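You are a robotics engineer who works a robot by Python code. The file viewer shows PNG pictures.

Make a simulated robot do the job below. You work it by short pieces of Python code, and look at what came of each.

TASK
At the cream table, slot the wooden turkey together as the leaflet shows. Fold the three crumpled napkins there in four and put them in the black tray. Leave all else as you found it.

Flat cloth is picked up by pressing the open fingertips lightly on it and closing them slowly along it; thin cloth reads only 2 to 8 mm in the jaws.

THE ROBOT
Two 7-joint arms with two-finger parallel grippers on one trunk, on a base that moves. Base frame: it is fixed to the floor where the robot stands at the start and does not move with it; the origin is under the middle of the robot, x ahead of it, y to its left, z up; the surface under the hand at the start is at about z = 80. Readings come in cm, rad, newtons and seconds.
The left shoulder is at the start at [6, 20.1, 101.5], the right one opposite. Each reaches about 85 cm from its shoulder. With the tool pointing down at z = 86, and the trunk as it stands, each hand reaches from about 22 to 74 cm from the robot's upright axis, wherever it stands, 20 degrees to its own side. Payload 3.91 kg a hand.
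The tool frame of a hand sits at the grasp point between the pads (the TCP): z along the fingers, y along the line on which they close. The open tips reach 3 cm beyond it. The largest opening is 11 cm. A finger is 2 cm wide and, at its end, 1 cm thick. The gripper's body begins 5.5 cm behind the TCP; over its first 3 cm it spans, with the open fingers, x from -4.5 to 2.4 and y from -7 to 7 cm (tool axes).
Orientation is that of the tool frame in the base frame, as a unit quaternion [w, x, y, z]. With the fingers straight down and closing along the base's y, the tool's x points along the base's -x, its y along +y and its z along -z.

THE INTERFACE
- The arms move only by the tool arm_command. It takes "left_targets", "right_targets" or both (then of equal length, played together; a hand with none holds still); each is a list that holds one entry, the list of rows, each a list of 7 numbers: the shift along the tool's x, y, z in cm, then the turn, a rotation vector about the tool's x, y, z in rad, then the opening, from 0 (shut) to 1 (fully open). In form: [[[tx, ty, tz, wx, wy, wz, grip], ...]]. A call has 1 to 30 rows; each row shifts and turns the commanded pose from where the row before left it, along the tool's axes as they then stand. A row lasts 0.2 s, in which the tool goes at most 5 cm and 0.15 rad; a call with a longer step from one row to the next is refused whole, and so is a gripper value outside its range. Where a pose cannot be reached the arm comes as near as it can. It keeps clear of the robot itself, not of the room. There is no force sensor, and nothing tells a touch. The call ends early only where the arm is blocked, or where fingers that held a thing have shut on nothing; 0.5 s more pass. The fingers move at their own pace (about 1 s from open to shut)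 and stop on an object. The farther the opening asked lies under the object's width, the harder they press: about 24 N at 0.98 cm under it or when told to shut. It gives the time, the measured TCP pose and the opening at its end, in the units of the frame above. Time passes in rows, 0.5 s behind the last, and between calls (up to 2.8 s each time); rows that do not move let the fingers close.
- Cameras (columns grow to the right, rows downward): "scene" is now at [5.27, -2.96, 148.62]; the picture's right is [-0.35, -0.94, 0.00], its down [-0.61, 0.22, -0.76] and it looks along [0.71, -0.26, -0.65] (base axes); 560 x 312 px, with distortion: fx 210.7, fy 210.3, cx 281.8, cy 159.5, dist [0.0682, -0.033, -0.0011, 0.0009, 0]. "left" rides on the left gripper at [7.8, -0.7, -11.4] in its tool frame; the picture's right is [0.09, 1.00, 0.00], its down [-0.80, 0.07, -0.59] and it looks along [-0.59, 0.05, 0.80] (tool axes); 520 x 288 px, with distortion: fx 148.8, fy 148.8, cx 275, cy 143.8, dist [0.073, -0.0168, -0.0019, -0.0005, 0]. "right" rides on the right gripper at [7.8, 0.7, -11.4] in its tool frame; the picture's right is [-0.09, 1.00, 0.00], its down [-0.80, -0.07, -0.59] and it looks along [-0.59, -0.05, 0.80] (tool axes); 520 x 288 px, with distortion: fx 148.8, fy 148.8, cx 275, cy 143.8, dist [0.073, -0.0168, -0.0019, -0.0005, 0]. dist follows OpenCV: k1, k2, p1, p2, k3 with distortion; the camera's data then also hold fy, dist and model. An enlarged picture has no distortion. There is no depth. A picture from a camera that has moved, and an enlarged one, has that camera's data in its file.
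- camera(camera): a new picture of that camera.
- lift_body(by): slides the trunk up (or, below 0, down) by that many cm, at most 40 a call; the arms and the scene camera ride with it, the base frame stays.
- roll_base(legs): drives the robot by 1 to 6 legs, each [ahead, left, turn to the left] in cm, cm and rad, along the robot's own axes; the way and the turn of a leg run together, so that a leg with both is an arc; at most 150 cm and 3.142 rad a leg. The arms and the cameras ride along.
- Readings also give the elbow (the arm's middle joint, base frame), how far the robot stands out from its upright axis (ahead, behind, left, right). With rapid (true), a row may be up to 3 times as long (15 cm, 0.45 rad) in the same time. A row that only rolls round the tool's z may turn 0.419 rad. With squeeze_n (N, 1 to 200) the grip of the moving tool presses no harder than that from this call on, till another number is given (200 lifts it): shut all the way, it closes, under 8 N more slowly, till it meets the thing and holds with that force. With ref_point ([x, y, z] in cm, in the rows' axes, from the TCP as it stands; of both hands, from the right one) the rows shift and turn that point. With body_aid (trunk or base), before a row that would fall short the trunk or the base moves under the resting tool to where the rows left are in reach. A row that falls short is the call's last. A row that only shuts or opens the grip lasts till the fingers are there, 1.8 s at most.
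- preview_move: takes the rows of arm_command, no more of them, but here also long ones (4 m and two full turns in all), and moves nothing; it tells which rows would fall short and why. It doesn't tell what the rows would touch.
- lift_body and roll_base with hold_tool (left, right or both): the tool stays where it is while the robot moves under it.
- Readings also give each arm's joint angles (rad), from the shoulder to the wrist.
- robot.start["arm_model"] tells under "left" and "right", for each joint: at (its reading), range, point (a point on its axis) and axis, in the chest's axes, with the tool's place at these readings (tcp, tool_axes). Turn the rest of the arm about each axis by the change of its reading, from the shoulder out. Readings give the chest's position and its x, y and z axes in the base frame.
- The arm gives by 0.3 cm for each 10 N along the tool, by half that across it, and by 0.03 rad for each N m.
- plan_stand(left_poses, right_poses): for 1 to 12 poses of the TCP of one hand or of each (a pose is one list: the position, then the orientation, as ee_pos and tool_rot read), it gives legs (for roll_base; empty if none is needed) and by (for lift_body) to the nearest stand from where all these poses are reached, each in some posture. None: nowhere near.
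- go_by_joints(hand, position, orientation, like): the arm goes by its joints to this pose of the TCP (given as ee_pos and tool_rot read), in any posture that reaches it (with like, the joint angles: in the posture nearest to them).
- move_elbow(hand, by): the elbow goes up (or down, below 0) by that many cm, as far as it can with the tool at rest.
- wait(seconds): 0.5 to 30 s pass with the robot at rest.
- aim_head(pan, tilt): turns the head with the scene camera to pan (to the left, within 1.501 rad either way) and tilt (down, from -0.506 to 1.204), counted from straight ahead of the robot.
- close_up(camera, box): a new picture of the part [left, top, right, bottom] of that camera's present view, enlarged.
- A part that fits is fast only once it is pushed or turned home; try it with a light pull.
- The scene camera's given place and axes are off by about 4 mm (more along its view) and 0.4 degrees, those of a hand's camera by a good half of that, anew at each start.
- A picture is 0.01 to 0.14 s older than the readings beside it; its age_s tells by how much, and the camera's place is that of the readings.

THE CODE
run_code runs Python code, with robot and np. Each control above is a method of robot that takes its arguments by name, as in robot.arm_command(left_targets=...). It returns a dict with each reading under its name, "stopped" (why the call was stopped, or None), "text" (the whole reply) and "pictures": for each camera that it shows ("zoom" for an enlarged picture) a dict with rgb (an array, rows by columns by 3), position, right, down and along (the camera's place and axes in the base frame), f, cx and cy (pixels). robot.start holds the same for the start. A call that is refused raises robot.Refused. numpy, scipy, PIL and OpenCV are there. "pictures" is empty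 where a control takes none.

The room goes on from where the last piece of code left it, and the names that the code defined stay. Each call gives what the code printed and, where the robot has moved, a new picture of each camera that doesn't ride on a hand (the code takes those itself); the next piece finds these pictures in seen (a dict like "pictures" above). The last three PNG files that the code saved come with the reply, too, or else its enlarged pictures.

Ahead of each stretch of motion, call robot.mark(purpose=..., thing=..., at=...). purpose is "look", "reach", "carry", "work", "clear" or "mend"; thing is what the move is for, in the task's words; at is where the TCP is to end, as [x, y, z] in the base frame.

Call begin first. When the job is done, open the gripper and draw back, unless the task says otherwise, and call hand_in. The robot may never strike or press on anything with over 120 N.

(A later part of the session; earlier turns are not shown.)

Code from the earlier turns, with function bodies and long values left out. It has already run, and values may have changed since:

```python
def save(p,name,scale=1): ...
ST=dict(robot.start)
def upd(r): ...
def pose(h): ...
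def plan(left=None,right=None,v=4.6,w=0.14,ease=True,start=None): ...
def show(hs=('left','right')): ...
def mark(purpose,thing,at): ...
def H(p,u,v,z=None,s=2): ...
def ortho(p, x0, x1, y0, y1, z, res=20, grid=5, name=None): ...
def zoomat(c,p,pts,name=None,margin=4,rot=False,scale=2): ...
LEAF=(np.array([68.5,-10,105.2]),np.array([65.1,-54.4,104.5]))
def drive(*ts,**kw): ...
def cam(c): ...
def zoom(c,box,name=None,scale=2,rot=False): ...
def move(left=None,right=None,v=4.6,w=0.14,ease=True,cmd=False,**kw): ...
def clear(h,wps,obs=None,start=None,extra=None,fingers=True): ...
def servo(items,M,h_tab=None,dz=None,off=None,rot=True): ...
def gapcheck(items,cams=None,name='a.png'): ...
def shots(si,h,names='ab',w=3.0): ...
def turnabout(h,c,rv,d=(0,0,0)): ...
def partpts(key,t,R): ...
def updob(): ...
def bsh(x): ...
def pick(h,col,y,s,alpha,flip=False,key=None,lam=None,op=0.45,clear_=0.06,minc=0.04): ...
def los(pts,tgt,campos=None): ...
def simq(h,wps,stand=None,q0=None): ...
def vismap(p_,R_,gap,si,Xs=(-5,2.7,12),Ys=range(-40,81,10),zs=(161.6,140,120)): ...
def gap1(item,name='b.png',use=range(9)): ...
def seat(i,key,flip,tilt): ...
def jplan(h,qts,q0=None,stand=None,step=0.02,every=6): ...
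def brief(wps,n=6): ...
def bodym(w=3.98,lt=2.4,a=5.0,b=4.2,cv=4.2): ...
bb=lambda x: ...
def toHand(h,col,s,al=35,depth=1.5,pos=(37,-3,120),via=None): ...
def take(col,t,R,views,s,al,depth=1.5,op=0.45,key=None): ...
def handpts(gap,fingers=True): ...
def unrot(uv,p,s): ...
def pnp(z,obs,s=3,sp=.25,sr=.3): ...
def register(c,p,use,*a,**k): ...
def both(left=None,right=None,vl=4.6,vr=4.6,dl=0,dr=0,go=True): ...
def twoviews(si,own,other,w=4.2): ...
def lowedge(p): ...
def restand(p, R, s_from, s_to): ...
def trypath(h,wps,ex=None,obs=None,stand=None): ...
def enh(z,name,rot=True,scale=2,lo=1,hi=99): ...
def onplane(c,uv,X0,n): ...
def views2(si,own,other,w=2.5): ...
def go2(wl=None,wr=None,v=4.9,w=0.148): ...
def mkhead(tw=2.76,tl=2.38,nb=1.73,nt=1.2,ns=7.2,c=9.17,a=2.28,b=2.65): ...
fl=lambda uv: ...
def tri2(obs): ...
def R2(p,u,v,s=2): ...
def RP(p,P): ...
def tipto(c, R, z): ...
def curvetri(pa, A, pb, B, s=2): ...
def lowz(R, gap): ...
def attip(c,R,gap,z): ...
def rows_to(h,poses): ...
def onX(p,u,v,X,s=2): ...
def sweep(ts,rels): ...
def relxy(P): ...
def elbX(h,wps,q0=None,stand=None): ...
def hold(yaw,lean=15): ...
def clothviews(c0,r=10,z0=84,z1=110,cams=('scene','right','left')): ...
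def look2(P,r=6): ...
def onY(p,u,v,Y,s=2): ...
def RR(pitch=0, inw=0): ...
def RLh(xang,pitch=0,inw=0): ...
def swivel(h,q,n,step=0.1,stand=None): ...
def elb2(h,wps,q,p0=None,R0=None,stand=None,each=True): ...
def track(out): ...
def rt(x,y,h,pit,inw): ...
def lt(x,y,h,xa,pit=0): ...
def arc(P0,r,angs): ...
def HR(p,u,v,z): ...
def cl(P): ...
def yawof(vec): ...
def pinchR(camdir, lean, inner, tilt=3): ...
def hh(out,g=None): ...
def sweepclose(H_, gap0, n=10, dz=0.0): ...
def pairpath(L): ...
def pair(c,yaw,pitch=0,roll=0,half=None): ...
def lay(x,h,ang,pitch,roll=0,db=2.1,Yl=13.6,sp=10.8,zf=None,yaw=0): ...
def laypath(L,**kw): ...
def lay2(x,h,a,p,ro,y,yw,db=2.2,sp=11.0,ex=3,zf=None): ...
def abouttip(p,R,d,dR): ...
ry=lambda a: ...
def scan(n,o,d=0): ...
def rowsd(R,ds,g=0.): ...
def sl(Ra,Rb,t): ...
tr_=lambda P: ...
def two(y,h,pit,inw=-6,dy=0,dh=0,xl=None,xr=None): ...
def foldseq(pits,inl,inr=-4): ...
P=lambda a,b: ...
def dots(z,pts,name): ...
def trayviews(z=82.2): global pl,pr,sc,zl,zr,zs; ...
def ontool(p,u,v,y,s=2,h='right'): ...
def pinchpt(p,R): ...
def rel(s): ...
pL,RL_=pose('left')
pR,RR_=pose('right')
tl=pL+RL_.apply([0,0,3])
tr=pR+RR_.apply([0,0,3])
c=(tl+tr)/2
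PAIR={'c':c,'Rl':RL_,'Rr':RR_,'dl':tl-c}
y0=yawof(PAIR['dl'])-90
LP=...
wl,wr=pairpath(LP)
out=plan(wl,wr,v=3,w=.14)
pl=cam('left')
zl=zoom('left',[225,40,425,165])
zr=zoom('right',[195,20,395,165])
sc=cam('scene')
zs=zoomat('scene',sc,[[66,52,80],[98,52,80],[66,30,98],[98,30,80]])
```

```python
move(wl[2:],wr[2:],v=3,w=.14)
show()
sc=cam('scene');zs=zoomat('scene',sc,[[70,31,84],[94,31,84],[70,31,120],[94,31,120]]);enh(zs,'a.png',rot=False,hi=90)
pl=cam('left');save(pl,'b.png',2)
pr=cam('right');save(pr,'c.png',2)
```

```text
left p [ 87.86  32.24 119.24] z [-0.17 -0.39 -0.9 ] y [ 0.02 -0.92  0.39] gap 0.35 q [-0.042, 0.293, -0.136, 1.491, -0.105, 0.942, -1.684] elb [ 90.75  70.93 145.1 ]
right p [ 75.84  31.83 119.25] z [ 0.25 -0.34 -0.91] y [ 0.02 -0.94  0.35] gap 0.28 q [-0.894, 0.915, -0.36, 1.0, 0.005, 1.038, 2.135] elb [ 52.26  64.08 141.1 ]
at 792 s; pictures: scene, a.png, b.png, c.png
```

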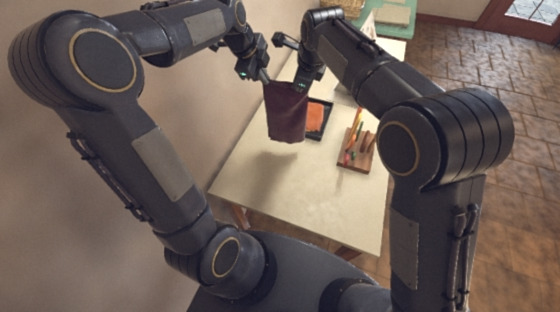

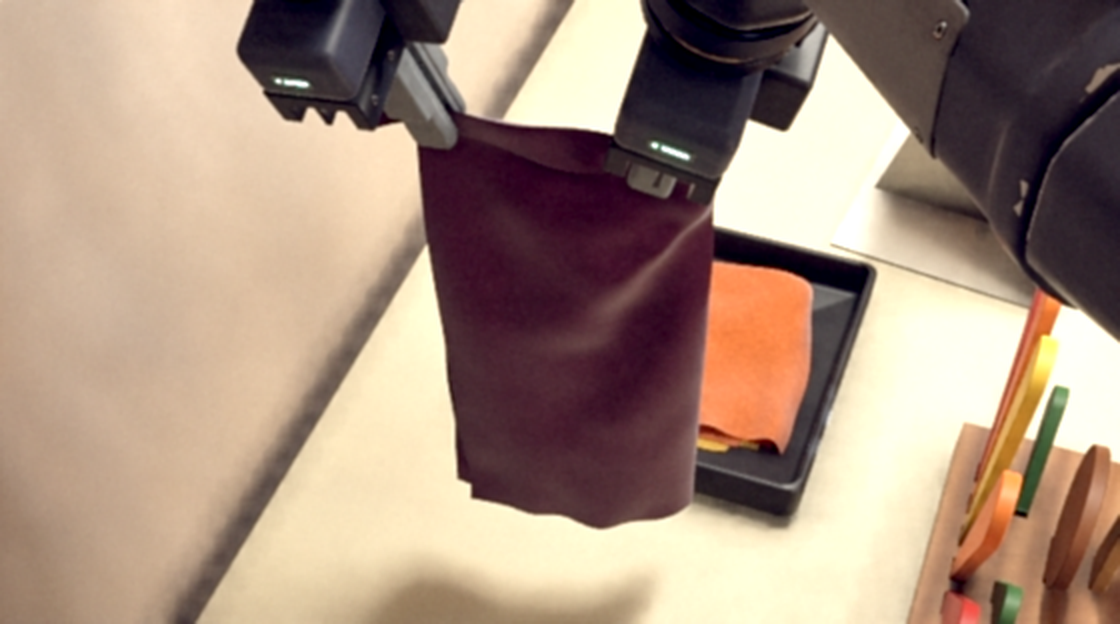

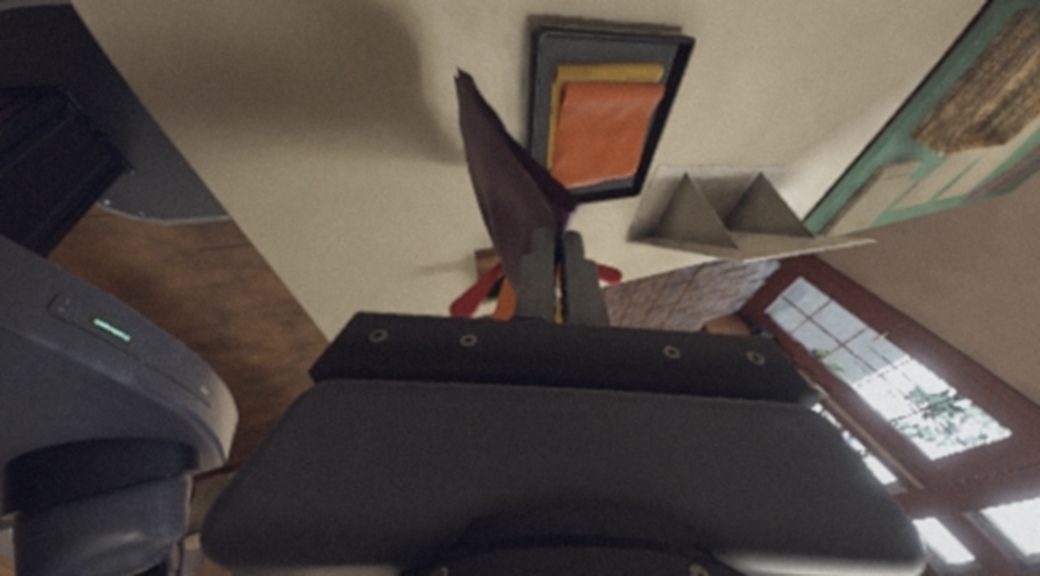

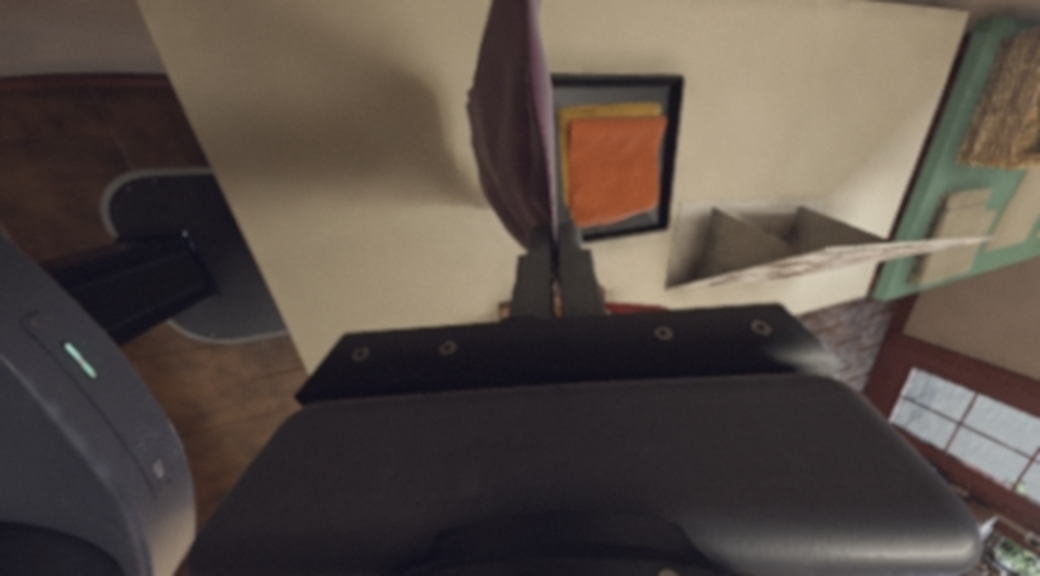

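```python
mark('carry','purple napkin',[77,30,119])
drive((29,99,-60),(-1,68,-25),(0,35,-3))
drive((21,15.5,-2.5))
upd(robot.aim_head(pan=0,tilt=0.85))
show()
sc=cam('scene');save(sc,'a.png',2)
zs=zoomat('scene',sc,[[66,-6,80],[95,21,80],[66,21,80],[95,-6,90]]);ortho(zs,64,96,-8,24,82.4,res=25,grid=2,name='b.png')
```

```text
base [-0.26 35.39] -3.4 None
base [20.78 14.88] -2.4 None
left p [ 76.55  41.1  119.22] z [ 0.38 -0.18 -0.91] y [ 0.92 -0.02  0.39] gap 0.35 q [-0.037, 0.293, -0.133, 1.491, -0.101, 0.946, -1.696] elb [ 38.06  45.49 145.1 ]
right p [ 76.55  29.06 119.23] z [ 0.34  0.24 -0.91] y [ 0.94 -0.01  0.35] gap 0.28 q [-0.89, 0.915, -0.356, 1.0, 0.009, 1.038, 2.131] elb [ 43.54   6.65 141.  ]
at 804 s; pictures: scene, a.png, b.png
```

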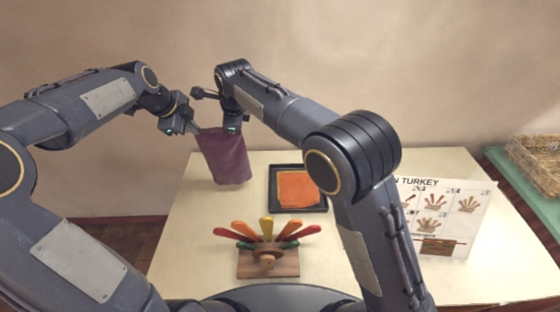

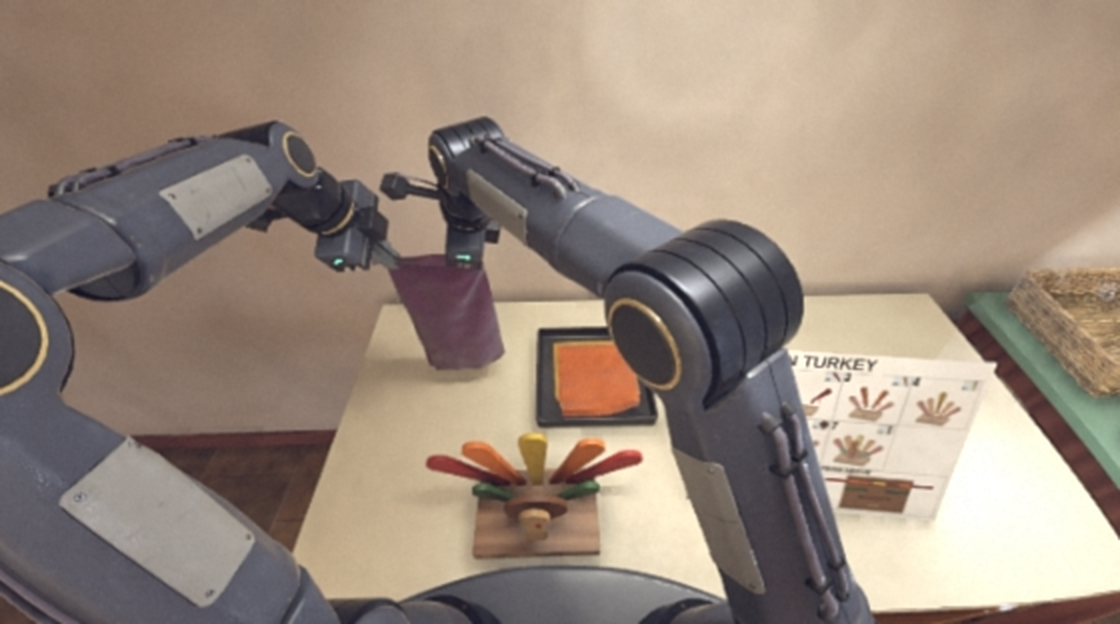

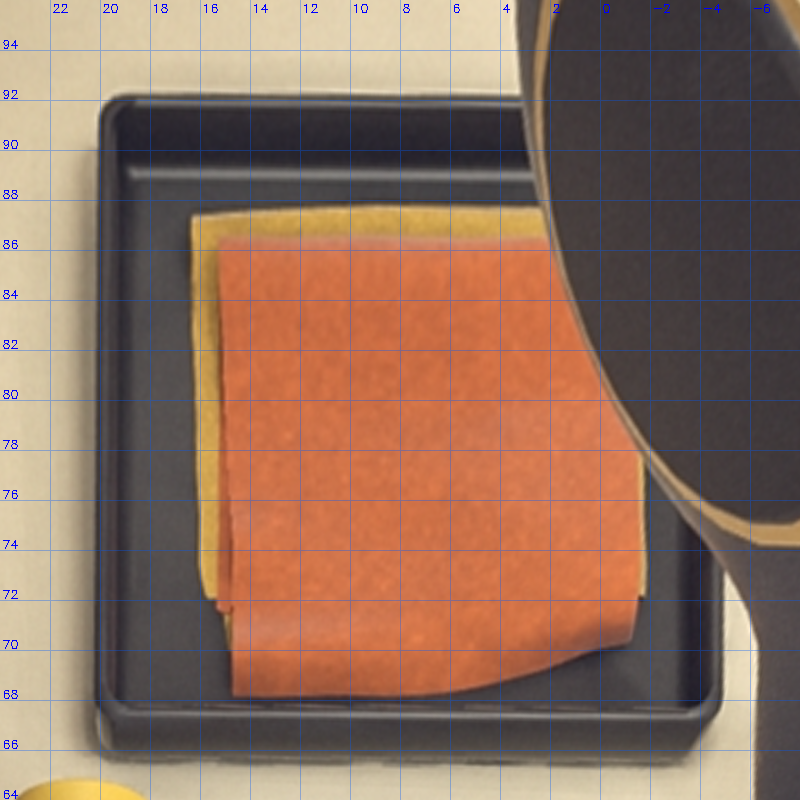

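```python
zs=zoomat('scene',sc,[[77,24,86],[77,46,86],[77,24,120],[77,46,120]]);enh(zs,'a.png',rot=False,hi=80)
pl=cam('left');zl=zoomat('left',pl,[[70,44,88],[84,44,88],[70,24,88],[84,24,88],[77,40,117]]);enh(zl,'b.png',rot=False,hi=80)
pr=cam('right');zr=zoomat('right',pr,[[70,44,88],[84,44,88],[70,24,88],[84,24,88],[77,30,117]]);enh(zr,'c.png',rot=False,hi=80)
for h in('left','right'):
    p,R=pose(h);print(h,'tip',p+R.apply([0,0,3]))
```

```text
left tip [ 77.7   40.55 116.5 ]
right tip [ 77.58  29.77 116.5 ]
at 804 s; pictures: a.png, b.png, c.png
```

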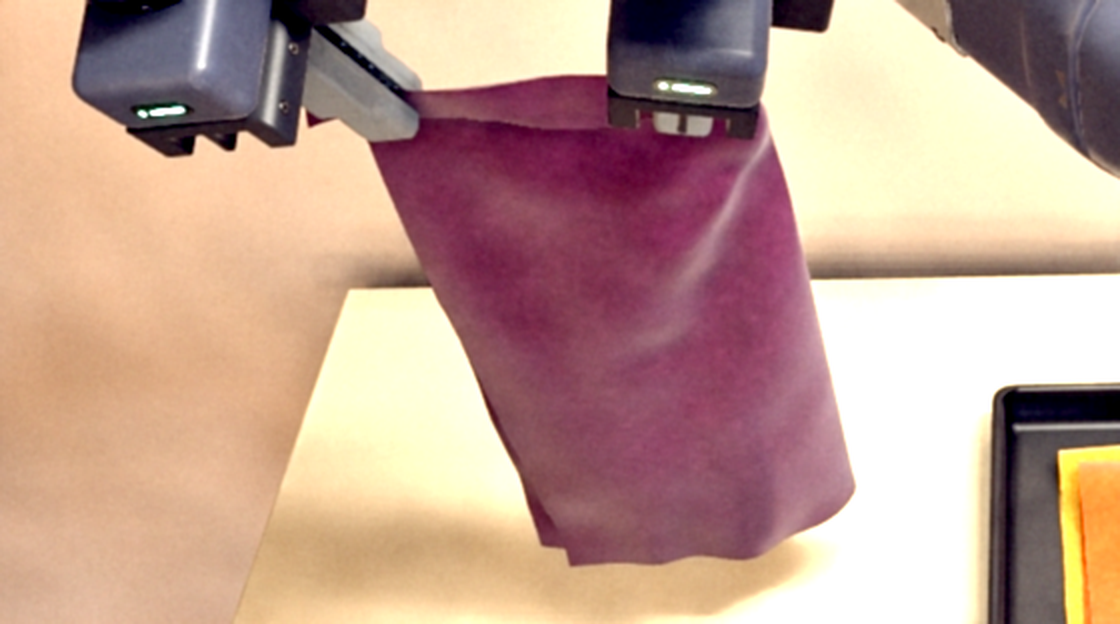

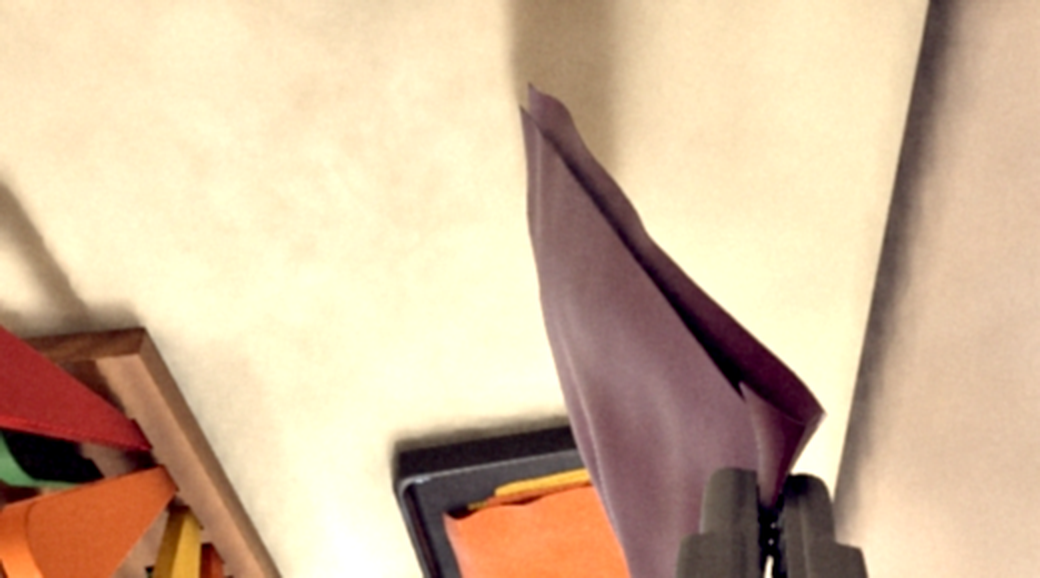

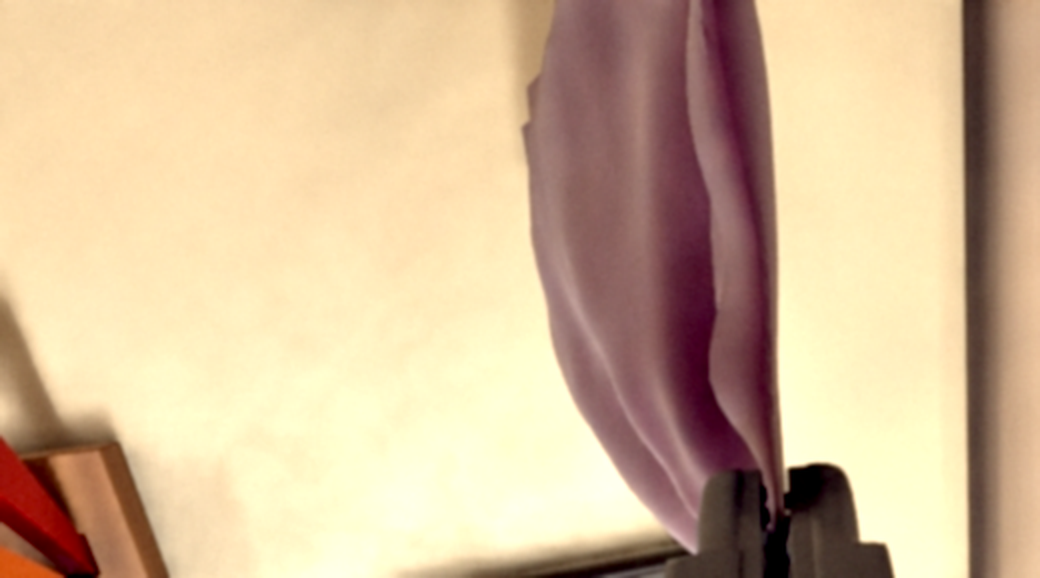

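```python
print('outer',tri2([R2(zs,541,545),R2(zl,530,83),R2(zr,529,87)]))
print('inner',tri2([R2(zs,570,566),R2(zl,520,104),R2(zr,523,126)]))
print('top corner',tri2([R2(zs,309,127),R2(zl,741,383)]))
for X in(77,78,79,80): print(X,onX(zs,855,490,X),onX(zs,750,559,X),onX(zs,838,512,X))
```

```text
outer (array([78.35, 42.09, 87.44]), [0.14, 0.08, 0.07])
inner (array([78.01, 40.94, 86.  ]), [0.11, 0.05, 0.06])
top corner (array([ 76.92,  43.73, 116.33]), [0.03, 0.03])
77 [77.   25.94 92.99] [77.   31.68 87.55] [77.   26.93 91.27]
78 [78.   26.14 91.66] [78.   31.99 86.11] [78.   27.15 89.91]
79 [79.   26.33 90.33] [79.   32.3  84.67] [79.   27.36 88.55]
80 [80.   26.53 89.  ] [80.   32.61 83.24] [80.   27.58 87.18]
at 804 s; pictures: none, as the robot has not moved
```

```python
ZF=82.2;DB=2.5;SP=11.1
Ws=[lay(75.5,34.4,90,16,db=1.2,Yl=28,sp=10.9),lay(72.4,33.9,90,10,db=DB,Yl=15.5,sp=SP),lay(71.2,32.4,90,8,db=DB,Yl=12.9,sp=SP)]
wl=[w[0] for w in Ws];wr=[w[1] for w in Ws]
out=plan(wl,wr,v=2.2);print(len(out['left']));hh(out)
print(robot.preview_move(left_targets=[out['left'][:30]],right_targets=[out['right'][:30]])['text'])
clear('right',wr);clear('left',wl)
mark('carry','purple napkin',wr[-1][0])
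move(wl,wr,v=2.2)
show()
sc=cam('scene');zs=zoomat('scene',sc,[[71,-5,80],[71,20,80],[71,-5,116],[71,20,116]]);enh(zs,'a.png',rot=False,hi=80)
pl=cam('left');zl=zoomat('left',pl,[[66,18,82],[80,18,82],[66,-3,82],[80,-3,82],[71,13,115]]);enh(zl,'b.png',rot=False,hi=80)
pr=cam('right');zr=zoomat('right',pr,[[66,18,82],[80,18,82],[66,-3,82],[80,-3,82],[71,2,112]]);enh(zr,'c.png',rot=False,hi=80)
```

```text
15
hand to hand (np.float64(2.0), 14)
every row is in reach
{'leaflet': (np.float64(12.8), array([ 70.8,   1.4, 115. ]), array([-1., -2.,  3.])), 'turkey': (np.float64(20.3), array([ 70.8,   1.4, 115. ]), array([ 1., -2.,  3.])), 'block': (np.float64(31.9), array([ 70.8,   1.4, 115. ]), array([ 0.5, -2. ,  3. ])), 'tray': (np.float64(28.3), array([ 70.8,   1.4, 115. ]), array([-1., -2.,  3.])), 'wall': (np.float64(25.0), array([ 76.4,  28.1, 119.2]), array([-2.4,  5.8, -5.5]))}
{'leaflet': (np.float64(23.7), array([ 70.6,  13.4, 117.5]), array([-1., -2.,  3.])), 'turkey': (np.float64(19.6), array([ 70.6,  13.4, 117.5]), array([ 1., -2.,  3.])), 'block': (np.float64(33.2), array([ 70.6,  13.4, 117.5]), array([ 1., -2.,  3.])), 'tray': (np.float64(30.8), array([ 70.6,  13.4, 117.5]), array([ 1., -2.,  3.])), 'wall': (np.float64(25.3), array([ 76.4,  40.2, 119.2]), array([ 2.4,  5.8, -5.5]))}
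left p [ 70.62  13.16 117.46] z [ 0.19 -0.18 -0.97] y [ 0.98 -0.    0.19] gap 0.35 q [-0.557, 0.545, -0.028, 1.463, -0.271, 1.065, -0.927] elb [ 42.73  35.73 144.9 ]
right p [ 70.77   1.2  114.92] z [ 0.14  0.24 -0.96] y [0.99 0.   0.15] gap 0.28 q [-0.511, 0.452, -0.382, 1.567, 0.056, 1.035, 1.632] elb [ 38.86  -9.32 145.6 ]
at 809 s; pictures: scene, a.png, b.png, c.png
```

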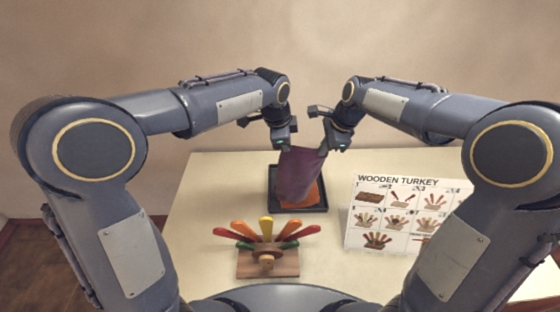

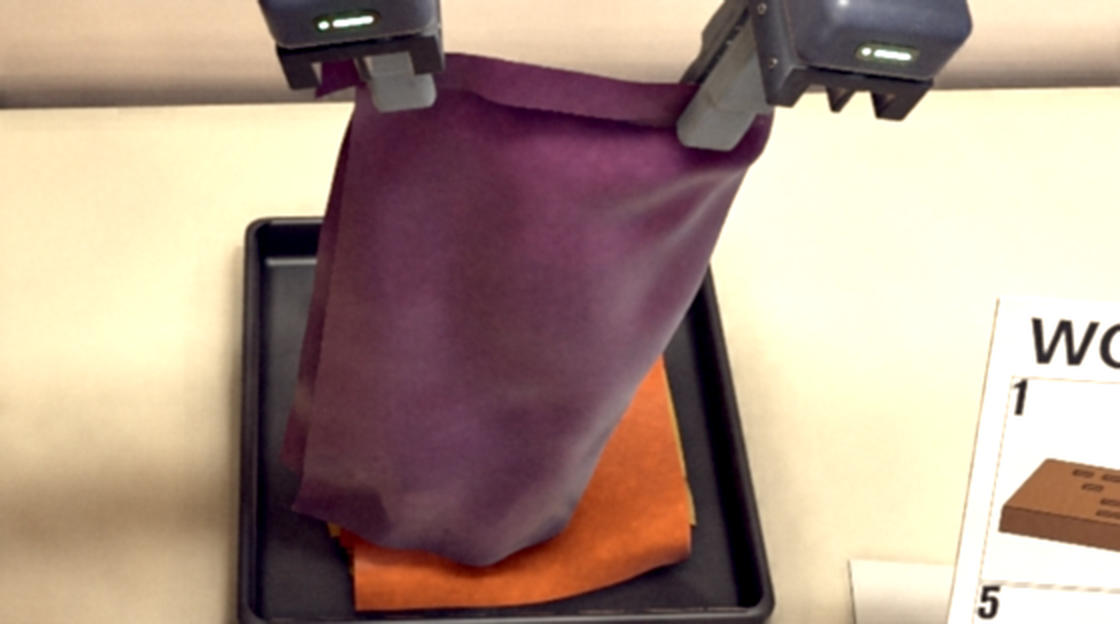

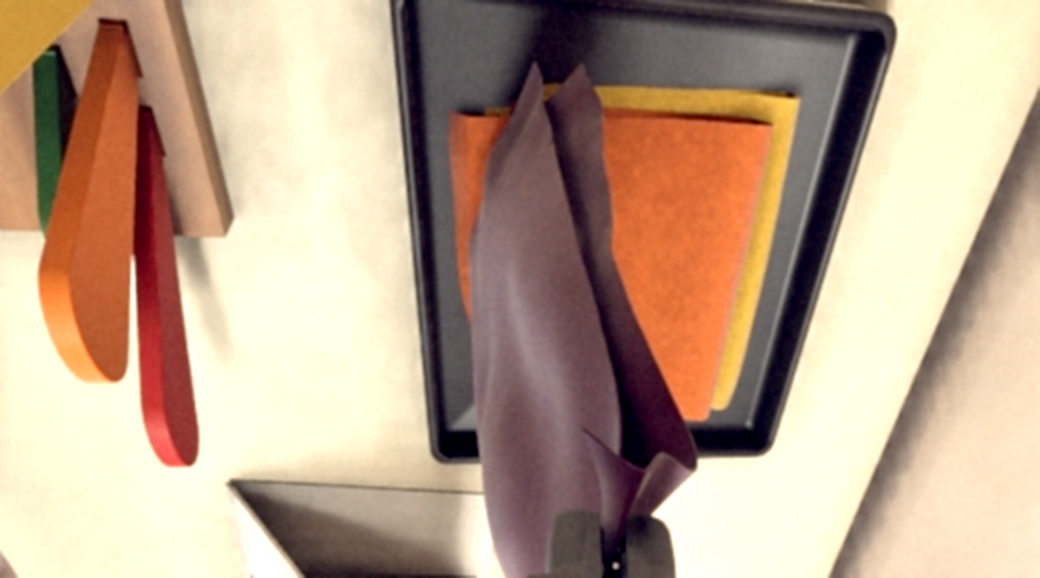

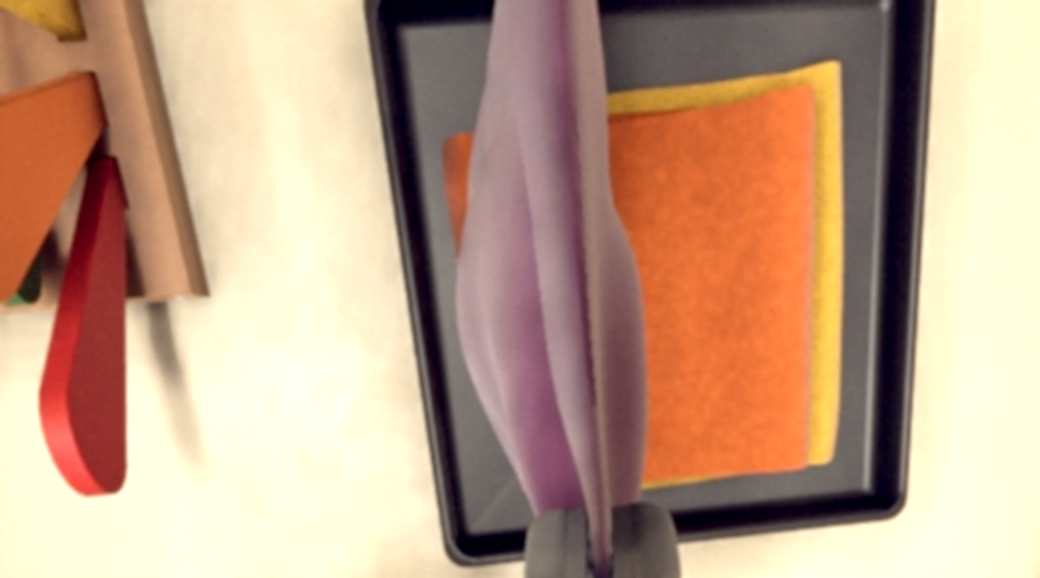

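```python
print('outer',tri2([R2(zs,279,460),R2(zl,583,63)]))
print('inner',tri2([R2(zs,292,508),R2(zl,535,61)]))
for X in(69,70,71,72,73): print(X,onX(zs,485,566,X),onX(zs,565,530,X),onX(zs,400,550,X),onX(zs,620,420,X),onX(zs,710,260,X))
print('orange corners',H(zs,356,610,82),H(zs,690,556,82),H(zl,450,113,82),H(zr,443,138,82))
```

```text
outer (array([75.  , 17.73, 85.03]), [0.47, 0.47])
inner (array([73.  , 17.32, 83.78]), [0.29, 0.29])
69 [69.    8.71 84.63] [69.    5.27 87.64] [69.   12.66 86.3 ] [69.    3.71 96.33] [ 69.     1.45 106.78]
70 [70.    8.55 82.86] [70.    5.02 85.94] [70.   12.58 84.57] [70.    3.42 94.83] [ 70.     1.11 105.53]
71 [71.    8.38 81.09] [71.    4.78 84.24] [71.   12.51 82.83] [71.    3.14 93.33] [ 71.     0.78 104.27]
72 [72.    8.22 79.32] [72.    4.53 82.53] [72.   12.44 81.1 ] [72.    2.86 91.83] [ 72.     0.44 103.02]
73 [73.    8.05 77.54] [73.    4.28 80.83] [73.   12.36 79.37] [73.    2.58 90.33] [ 73.     0.11 101.76]
orange corners [68.37 14.68 82.  ] [70.7  -1.37 82.  ] [69.08 14.51 82.  ] [69.19 14.34 82.  ]
at 809 s; pictures: none, as the robot has not moved
```

```python
DB=0.6;SP=10.9
Ws=[lay(71.0,31.6,90,8,db=DB,Yl=12.8,sp=SP)]
wl=[w[0] for w in Ws];wr=[w[1] for w in Ws]
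mark('carry','purple napkin',wr[-1][0])
move(wl,wr,v=0.5)
show()
sc=cam('scene');zs=zoomat('scene',sc,[[71,-5,80],[71,20,80],[71,-5,116],[71,20,116]]);enh(zs,'a.png',rot=False,hi=80)
pl=cam('left');zl=zoomat('left',pl,[[66,18,82],[80,18,82],[66,-3,82],[80,-3,82],[71,13,115]]);enh(zl,'b.png',rot=False,hi=80)
pr=cam('right');zr=zoomat('right',pr,[[66,18,82],[80,18,82],[66,-3,82],[80,-3,82],[71,2,112]]);enh(zr,'c.png',rot=False,hi=80)
```

```text
left p [ 70.5   13.4  116.77] z [ 0.18 -0.18 -0.97] y [0.98 0.01 0.18] gap 0.35 q [-0.55, 0.546, -0.031, 1.478, -0.267, 1.051, -0.922] elb [ 42.82  35.76 144.8 ]
right p [ 70.64   1.17 116.13] z [ 0.14  0.24 -0.96] y [ 0.99 -0.01  0.14] gap 0.28 q [-0.524, 0.442, -0.387, 1.541, 0.049, 1.079, 1.655] elb [ 38.54  -9.35 145.7 ]
at 811 s; pictures: scene, a.png, b.png, c.png
```

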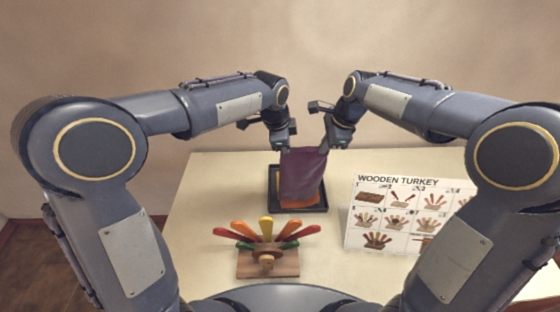

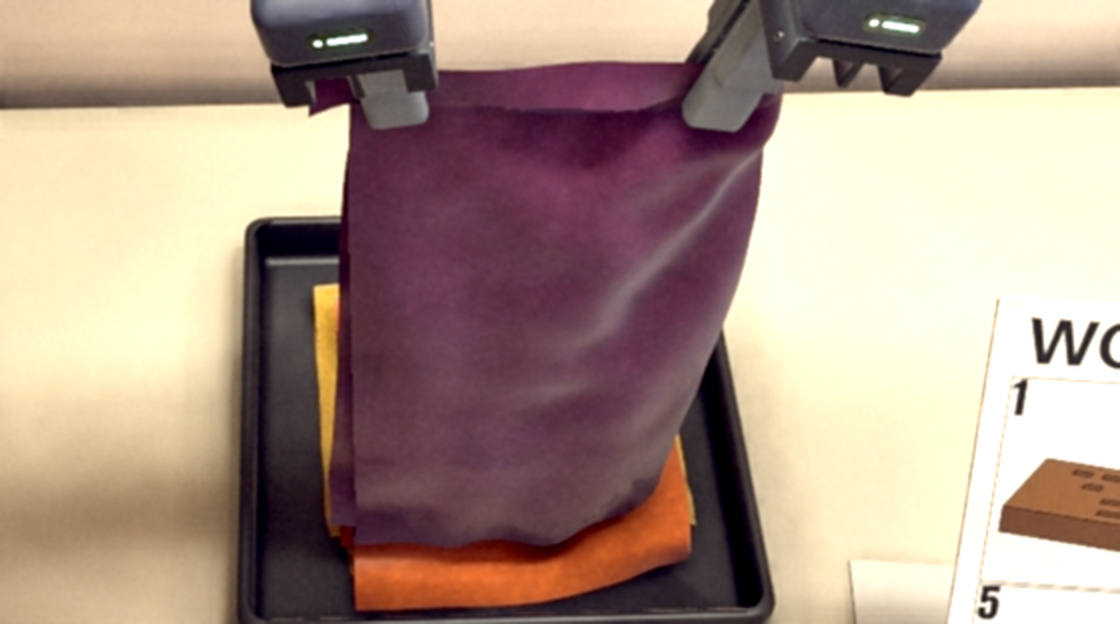

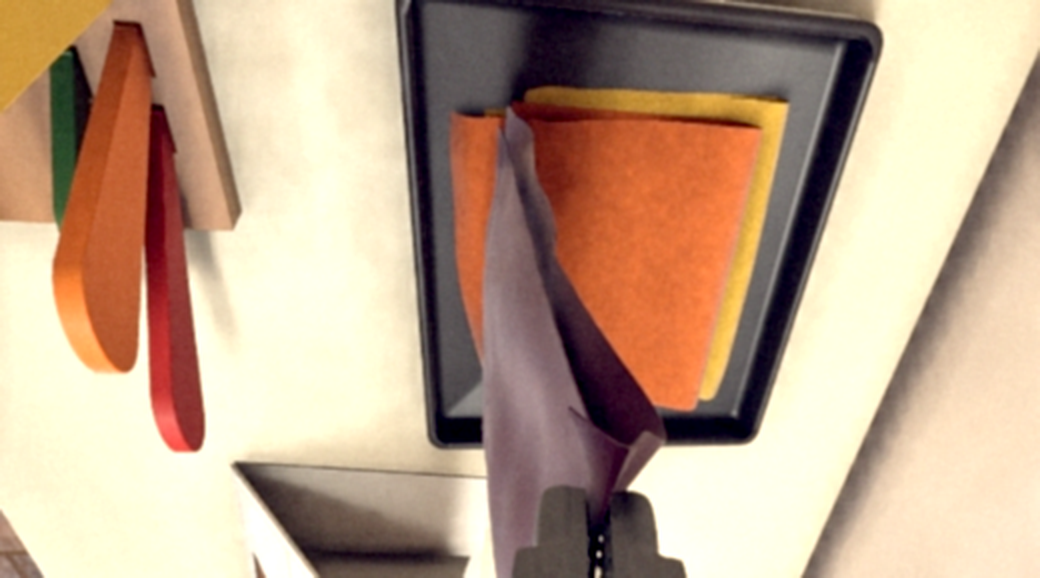

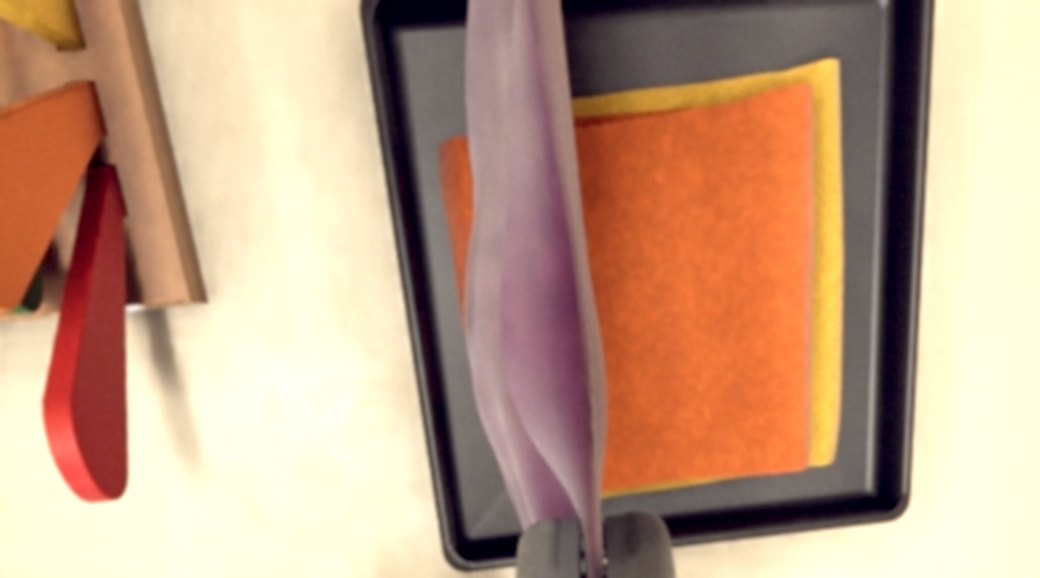

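```python
wl,wr=laypath([(71.2,29.6,90,8),(73.0,28.4,90,8),(77.9,25.7,88,10),(86.6,18.5,82,16),(93.1,11.7,72,22)],db=DB,sp=SP,Yl=12.6)
out=plan(wl,wr,v=1.8);print(len(out['left']));hh(out)
t=robot.preview_move(left_targets=[out['left'][:30]],right_targets=[out['right'][:30]])['text'];print(t)
clear('right',wr);clear('left',wl)
if 'every row' in t:
    mark('work','purple napkin',wr[-1][0])
    move(wl,wr,v=1.8)
    show()
    trayviews(82.8)
```

```text
19
hand to hand (np.float64(2.3), 10)
every row is in reach
{'leaflet': (np.float64(10.6), array([ 81.,   1., 107.]), array([-2.4, -5.8, -5.5])), 'turkey': (np.float64(19.9), array([ 70.8,   1. , 114.2]), array([ 1., -2.,  3.])), 'block': (np.float64(30.8), array([ 74.8,   1. , 111.6]), array([ 1., -2.,  3.])), 'tray': (np.float64(9.1), array([91.8,  1. , 96. ]), array([-1., -2.,  3.])), 'wall': (np.float64(9.8), array([91.8,  1. , 96. ]), array([-2.4,  5.8, -5.5]))}
{'leaflet': (np.float64(22.3), array([ 72.8,  13.1, 113.3]), array([-1., -2.,  3.])), 'turkey': (np.float64(18.0), array([ 70.6,  13.2, 114.9]), array([ 1., -2.,  3.])), 'block': (np.float64(30.2), array([ 72.8,  13.1, 113.3]), array([ 1., -2.,  3.])), 'tray': (np.float64(9.6), array([91.9, 13.1, 96.6]), array([ 1., -2.,  3.])), 'wall': (np.float64(10.2), array([91.9, 13.1, 96.6]), array([ 2.4,  5.8, -5.5]))}
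left p [91.91 13.28 96.64] z [ 0.42 -0.17 -0.89] y [ 0.91 -0.    0.42] gap 0.35 q [-0.3, 1.211, -0.084, 0.93, -0.335, 0.646, -1.127] elb [ 57.89  29.09 128.9 ]
right p [91.91  1.04 96.02] z [ 0.37  0.24 -0.9 ] y [0.92 0.   0.38] gap 0.28 q [-0.175, 1.15, -0.258, 0.948, 0.197, 0.698, 1.393] elb [ 56.59  -6.15 129.3 ]
at 815 s; pictures: scene, a.png, b.png, c.png
```

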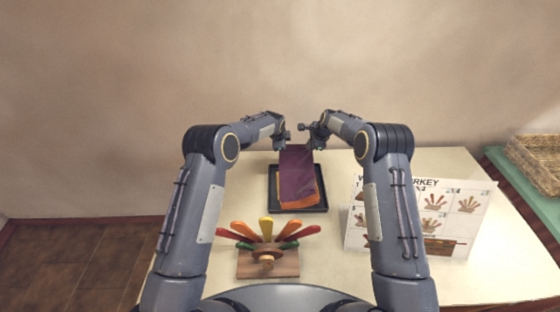

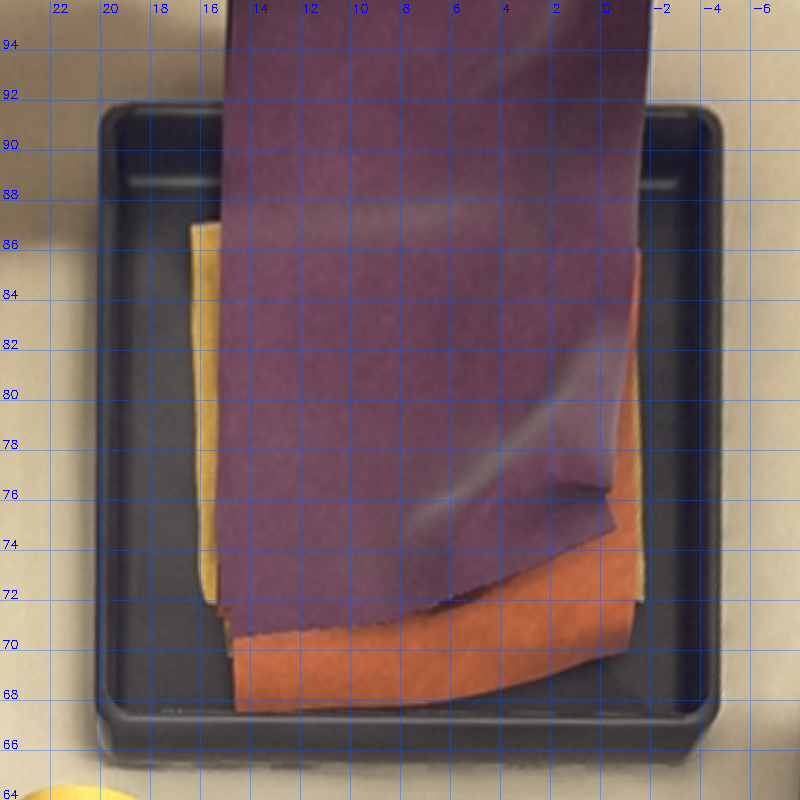

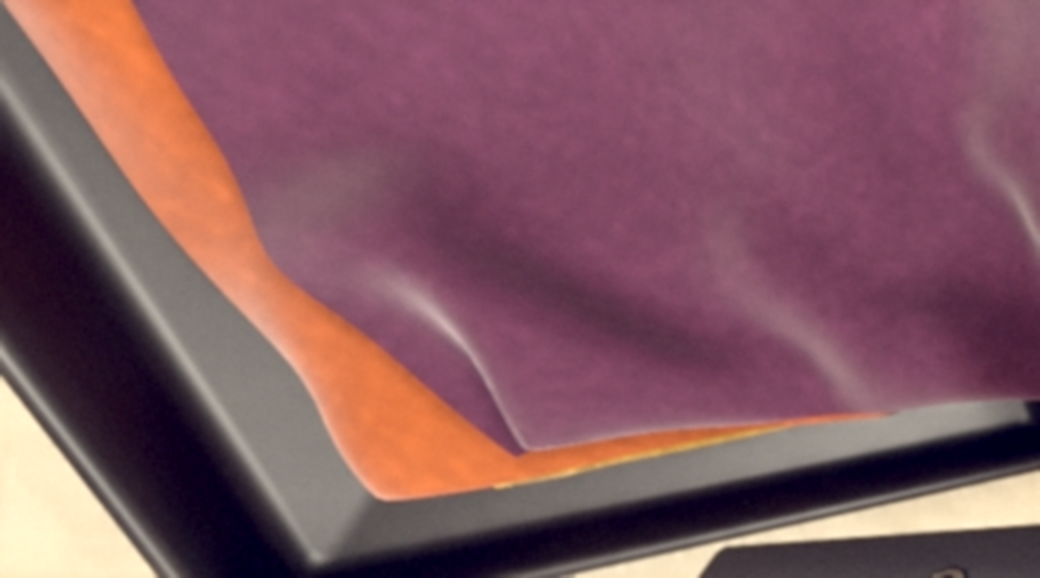

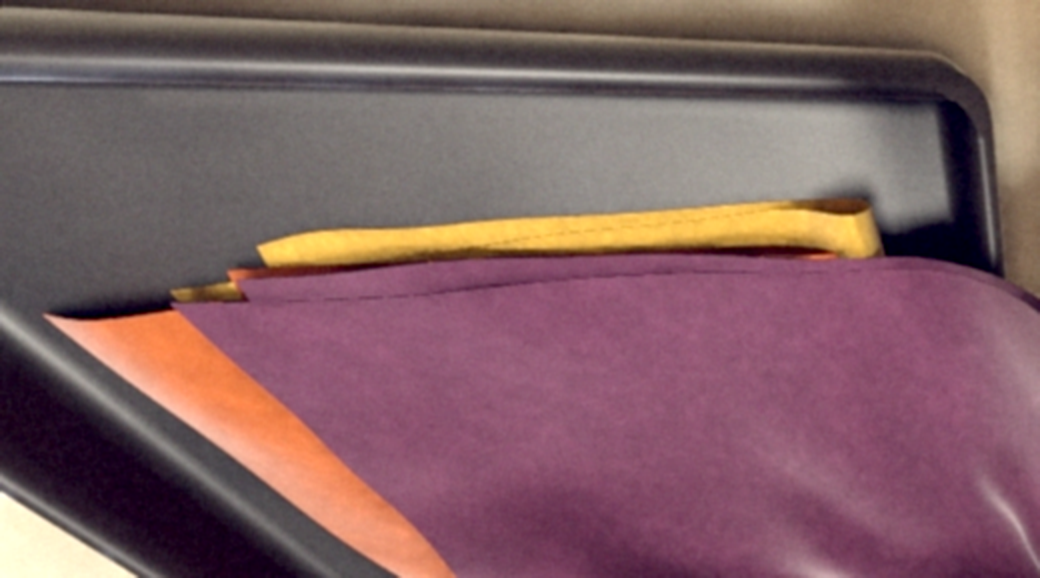

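```python
z1=zoomat('scene',sc,[[70,-3,82],[84,-3,84],[70,9,82],[84,9,84]]);enh(z1,'a.png',rot=False,hi=85)
z2=zoomat('right',pr,[[71,-2,82],[82,-2,84],[71,8,82],[82,8,84]]);enh(z2,'b.png',rot=False,hi=90)
z3=zoomat('left',pl,[[71,-2,82],[82,-2,84],[71,8,82],[82,8,84]]);enh(z3,'c.png',rot=False,hi=90)
```

```text
at 815 s; pictures: a.png, b.png, c.png
```

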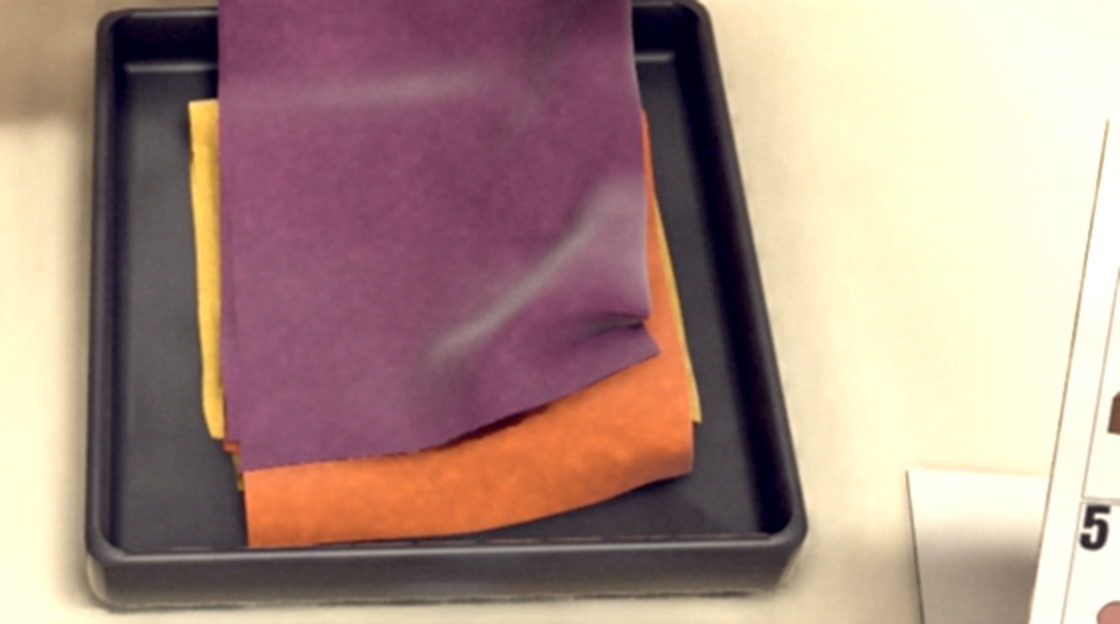

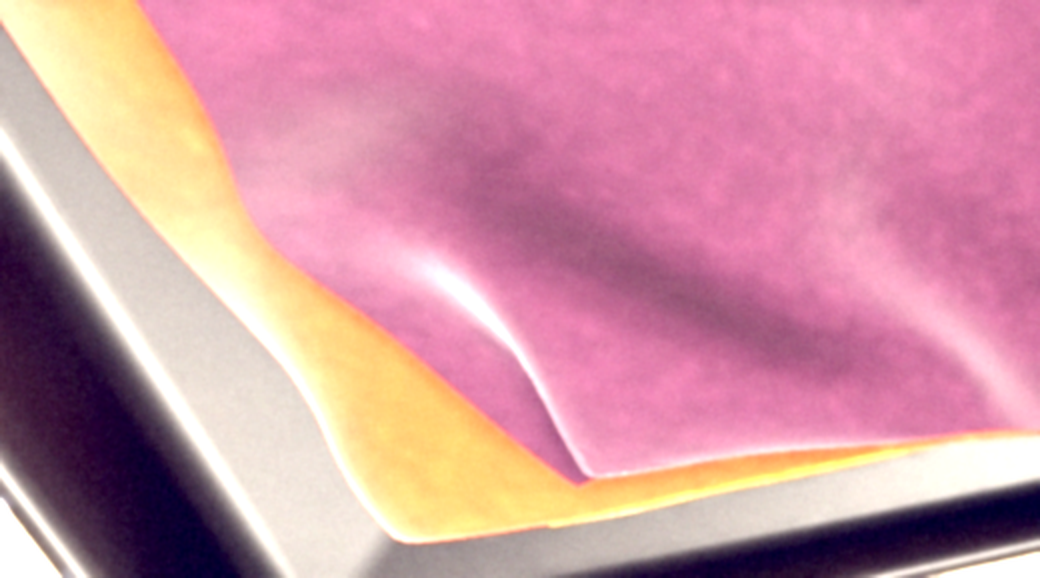

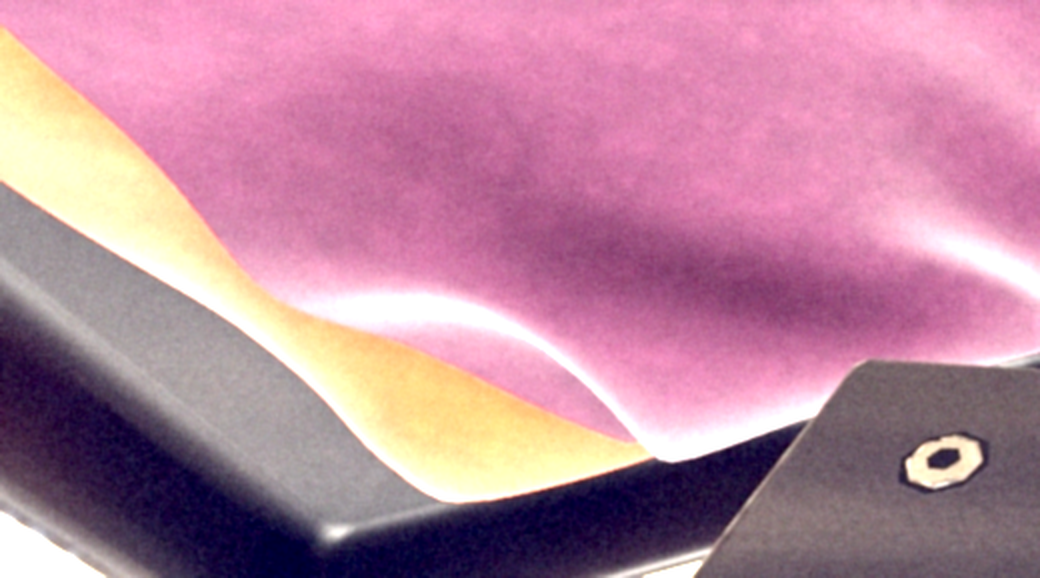

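```python
print('corner',tri2([R2(z1,660,352),R2(z2,581,486)]))
print('ridge end',tri2([R2(z1,650,315),R2(z2,595,477),R2(z3,665,461)]))
print('edge',tri2([R2(z1,455,440),R2(z2,255,232),R2(z3,262,292)]))
print('left inner',tri2([R2(z1,244,472),R2(zl,172,304)]))
print('left outer',tri2([R2(z1,224,440),R2(zl,238,282)]))
print('orange L',tri2([R2(z1,248,546),R2(zl,44,315)]))
print('orange R',tri2([R2(z1,692,470),R2(z2,400,540)]))
```

```text
corner (array([75.  , -0.87, 82.63]), [0.16, 0.16])
ridge end (array([75.87, -0.47, 83.89]), [0.19, 0.1, 0.1])
edge (array([72.04,  5.78, 82.71]), [1.37, 0.63, 0.8])
left inner (array([71.36, 14.53, 81.23]), [0.09, 0.09])
left outer (array([72.77, 15.08, 81.19]), [0.24, 0.24])
orange L (array([68.78, 14.37, 80.65]), [0.2, 0.2])
orange R (array([70.78, -1.62, 81.49]), [0.22, 0.22])
at 815 s; pictures: none, as the robot has not moved
```

```python
F=88.0
arc=[(76,12.3,22,0),(100,11.9,22,2),(120,11.7,22,5),(140,11.8,21,8),(158,12.2,20,10),(167,12.5,20,10)]
Ws=[]
for a,r,p_,ro in arc:
    w=lay2(F+r*np.cos(np.radians(a)),r*np.sin(np.radians(a))+0.2,a,p_,ro,12.6,0,db=DB,sp=SP,ex=3*ro/10);Ws.append(w)
    print(a,[(q[0]+q[1].apply([0,0,3])).round(1) for q in w])
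wl=[w[0] for w in Ws];wr=[w[1] for w in Ws]
out=plan(wl,wr,v=1.8);print(len(out['left']));hh(out)
t=robot.preview_move(left_targets=[out['left'][:30]],right_targets=[out['right'][:30]])['text'];print(t)
clear('right',wr);clear('left',wl)
print(np.array(LEAF).shape)
```

```text
76 [array([91. , 12.6, 94.3]), array([90.8,  1.7, 93.8])]
100 [array([85.9, 12.6, 94.1]), array([86. ,  1.7, 93.5])]
120 [array([82.2, 12.6, 92.5]), array([82.4,  1.7, 92. ])]
140 [array([79. , 12.6, 90. ]), array([79.4,  1.7, 89.6])]
158 [array([76.7, 12.6, 87. ]), array([77.2,  1.7, 86.7])]
167 [array([75.8, 12.6, 85.2]), array([76.4,  1.7, 85.1])]
14
hand to hand (np.float64(2.3), 0)
every row is in reach
{'leaflet': (np.float64(5.6), array([79.1,  1.4, 93. ]), array([ -4.,  -4., -17.])), 'turkey': (np.float64(11.1), array([75.4,  1.5, 87.9]), array([  2.6,  -5.4, -12. ])), 'block': (np.float64(14.4), array([75.4,  1.5, 87.9]), array([ 2.4, -5.8, -5.5])), 'tray': (np.float64(1.1), array([75.4,  1.5, 87.9]), array([-0.5, -2. ,  3. ])), 'wall': (np.float64(10.6), array([91. ,  1. , 96.2]), array([-2.4,  5.8, -5.5]))}
{'leaflet': (np.float64(22.5), array([81.2, 13.4, 95.3]), array([-4.7, -1.8, -7.5])), 'turkey': (np.float64(8.5), array([74.7, 13.8, 87.7]), array([ -2.,  -4., -21.])), 'block': (np.float64(12.1), array([74.7, 13.8, 87.7]), array([ 2.4, -5.8, -5.5])), 'tray': (np.float64(0.9), array([74.7, 13.8, 87.7]), array([ 1., -2.,  3.])), 'wall': (np.float64(11.0), array([91. , 13.2, 96.8]), array([ 2.4,  5.8, -5.5]))}
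(2, 3)
at 815 s; pictures: scene
```

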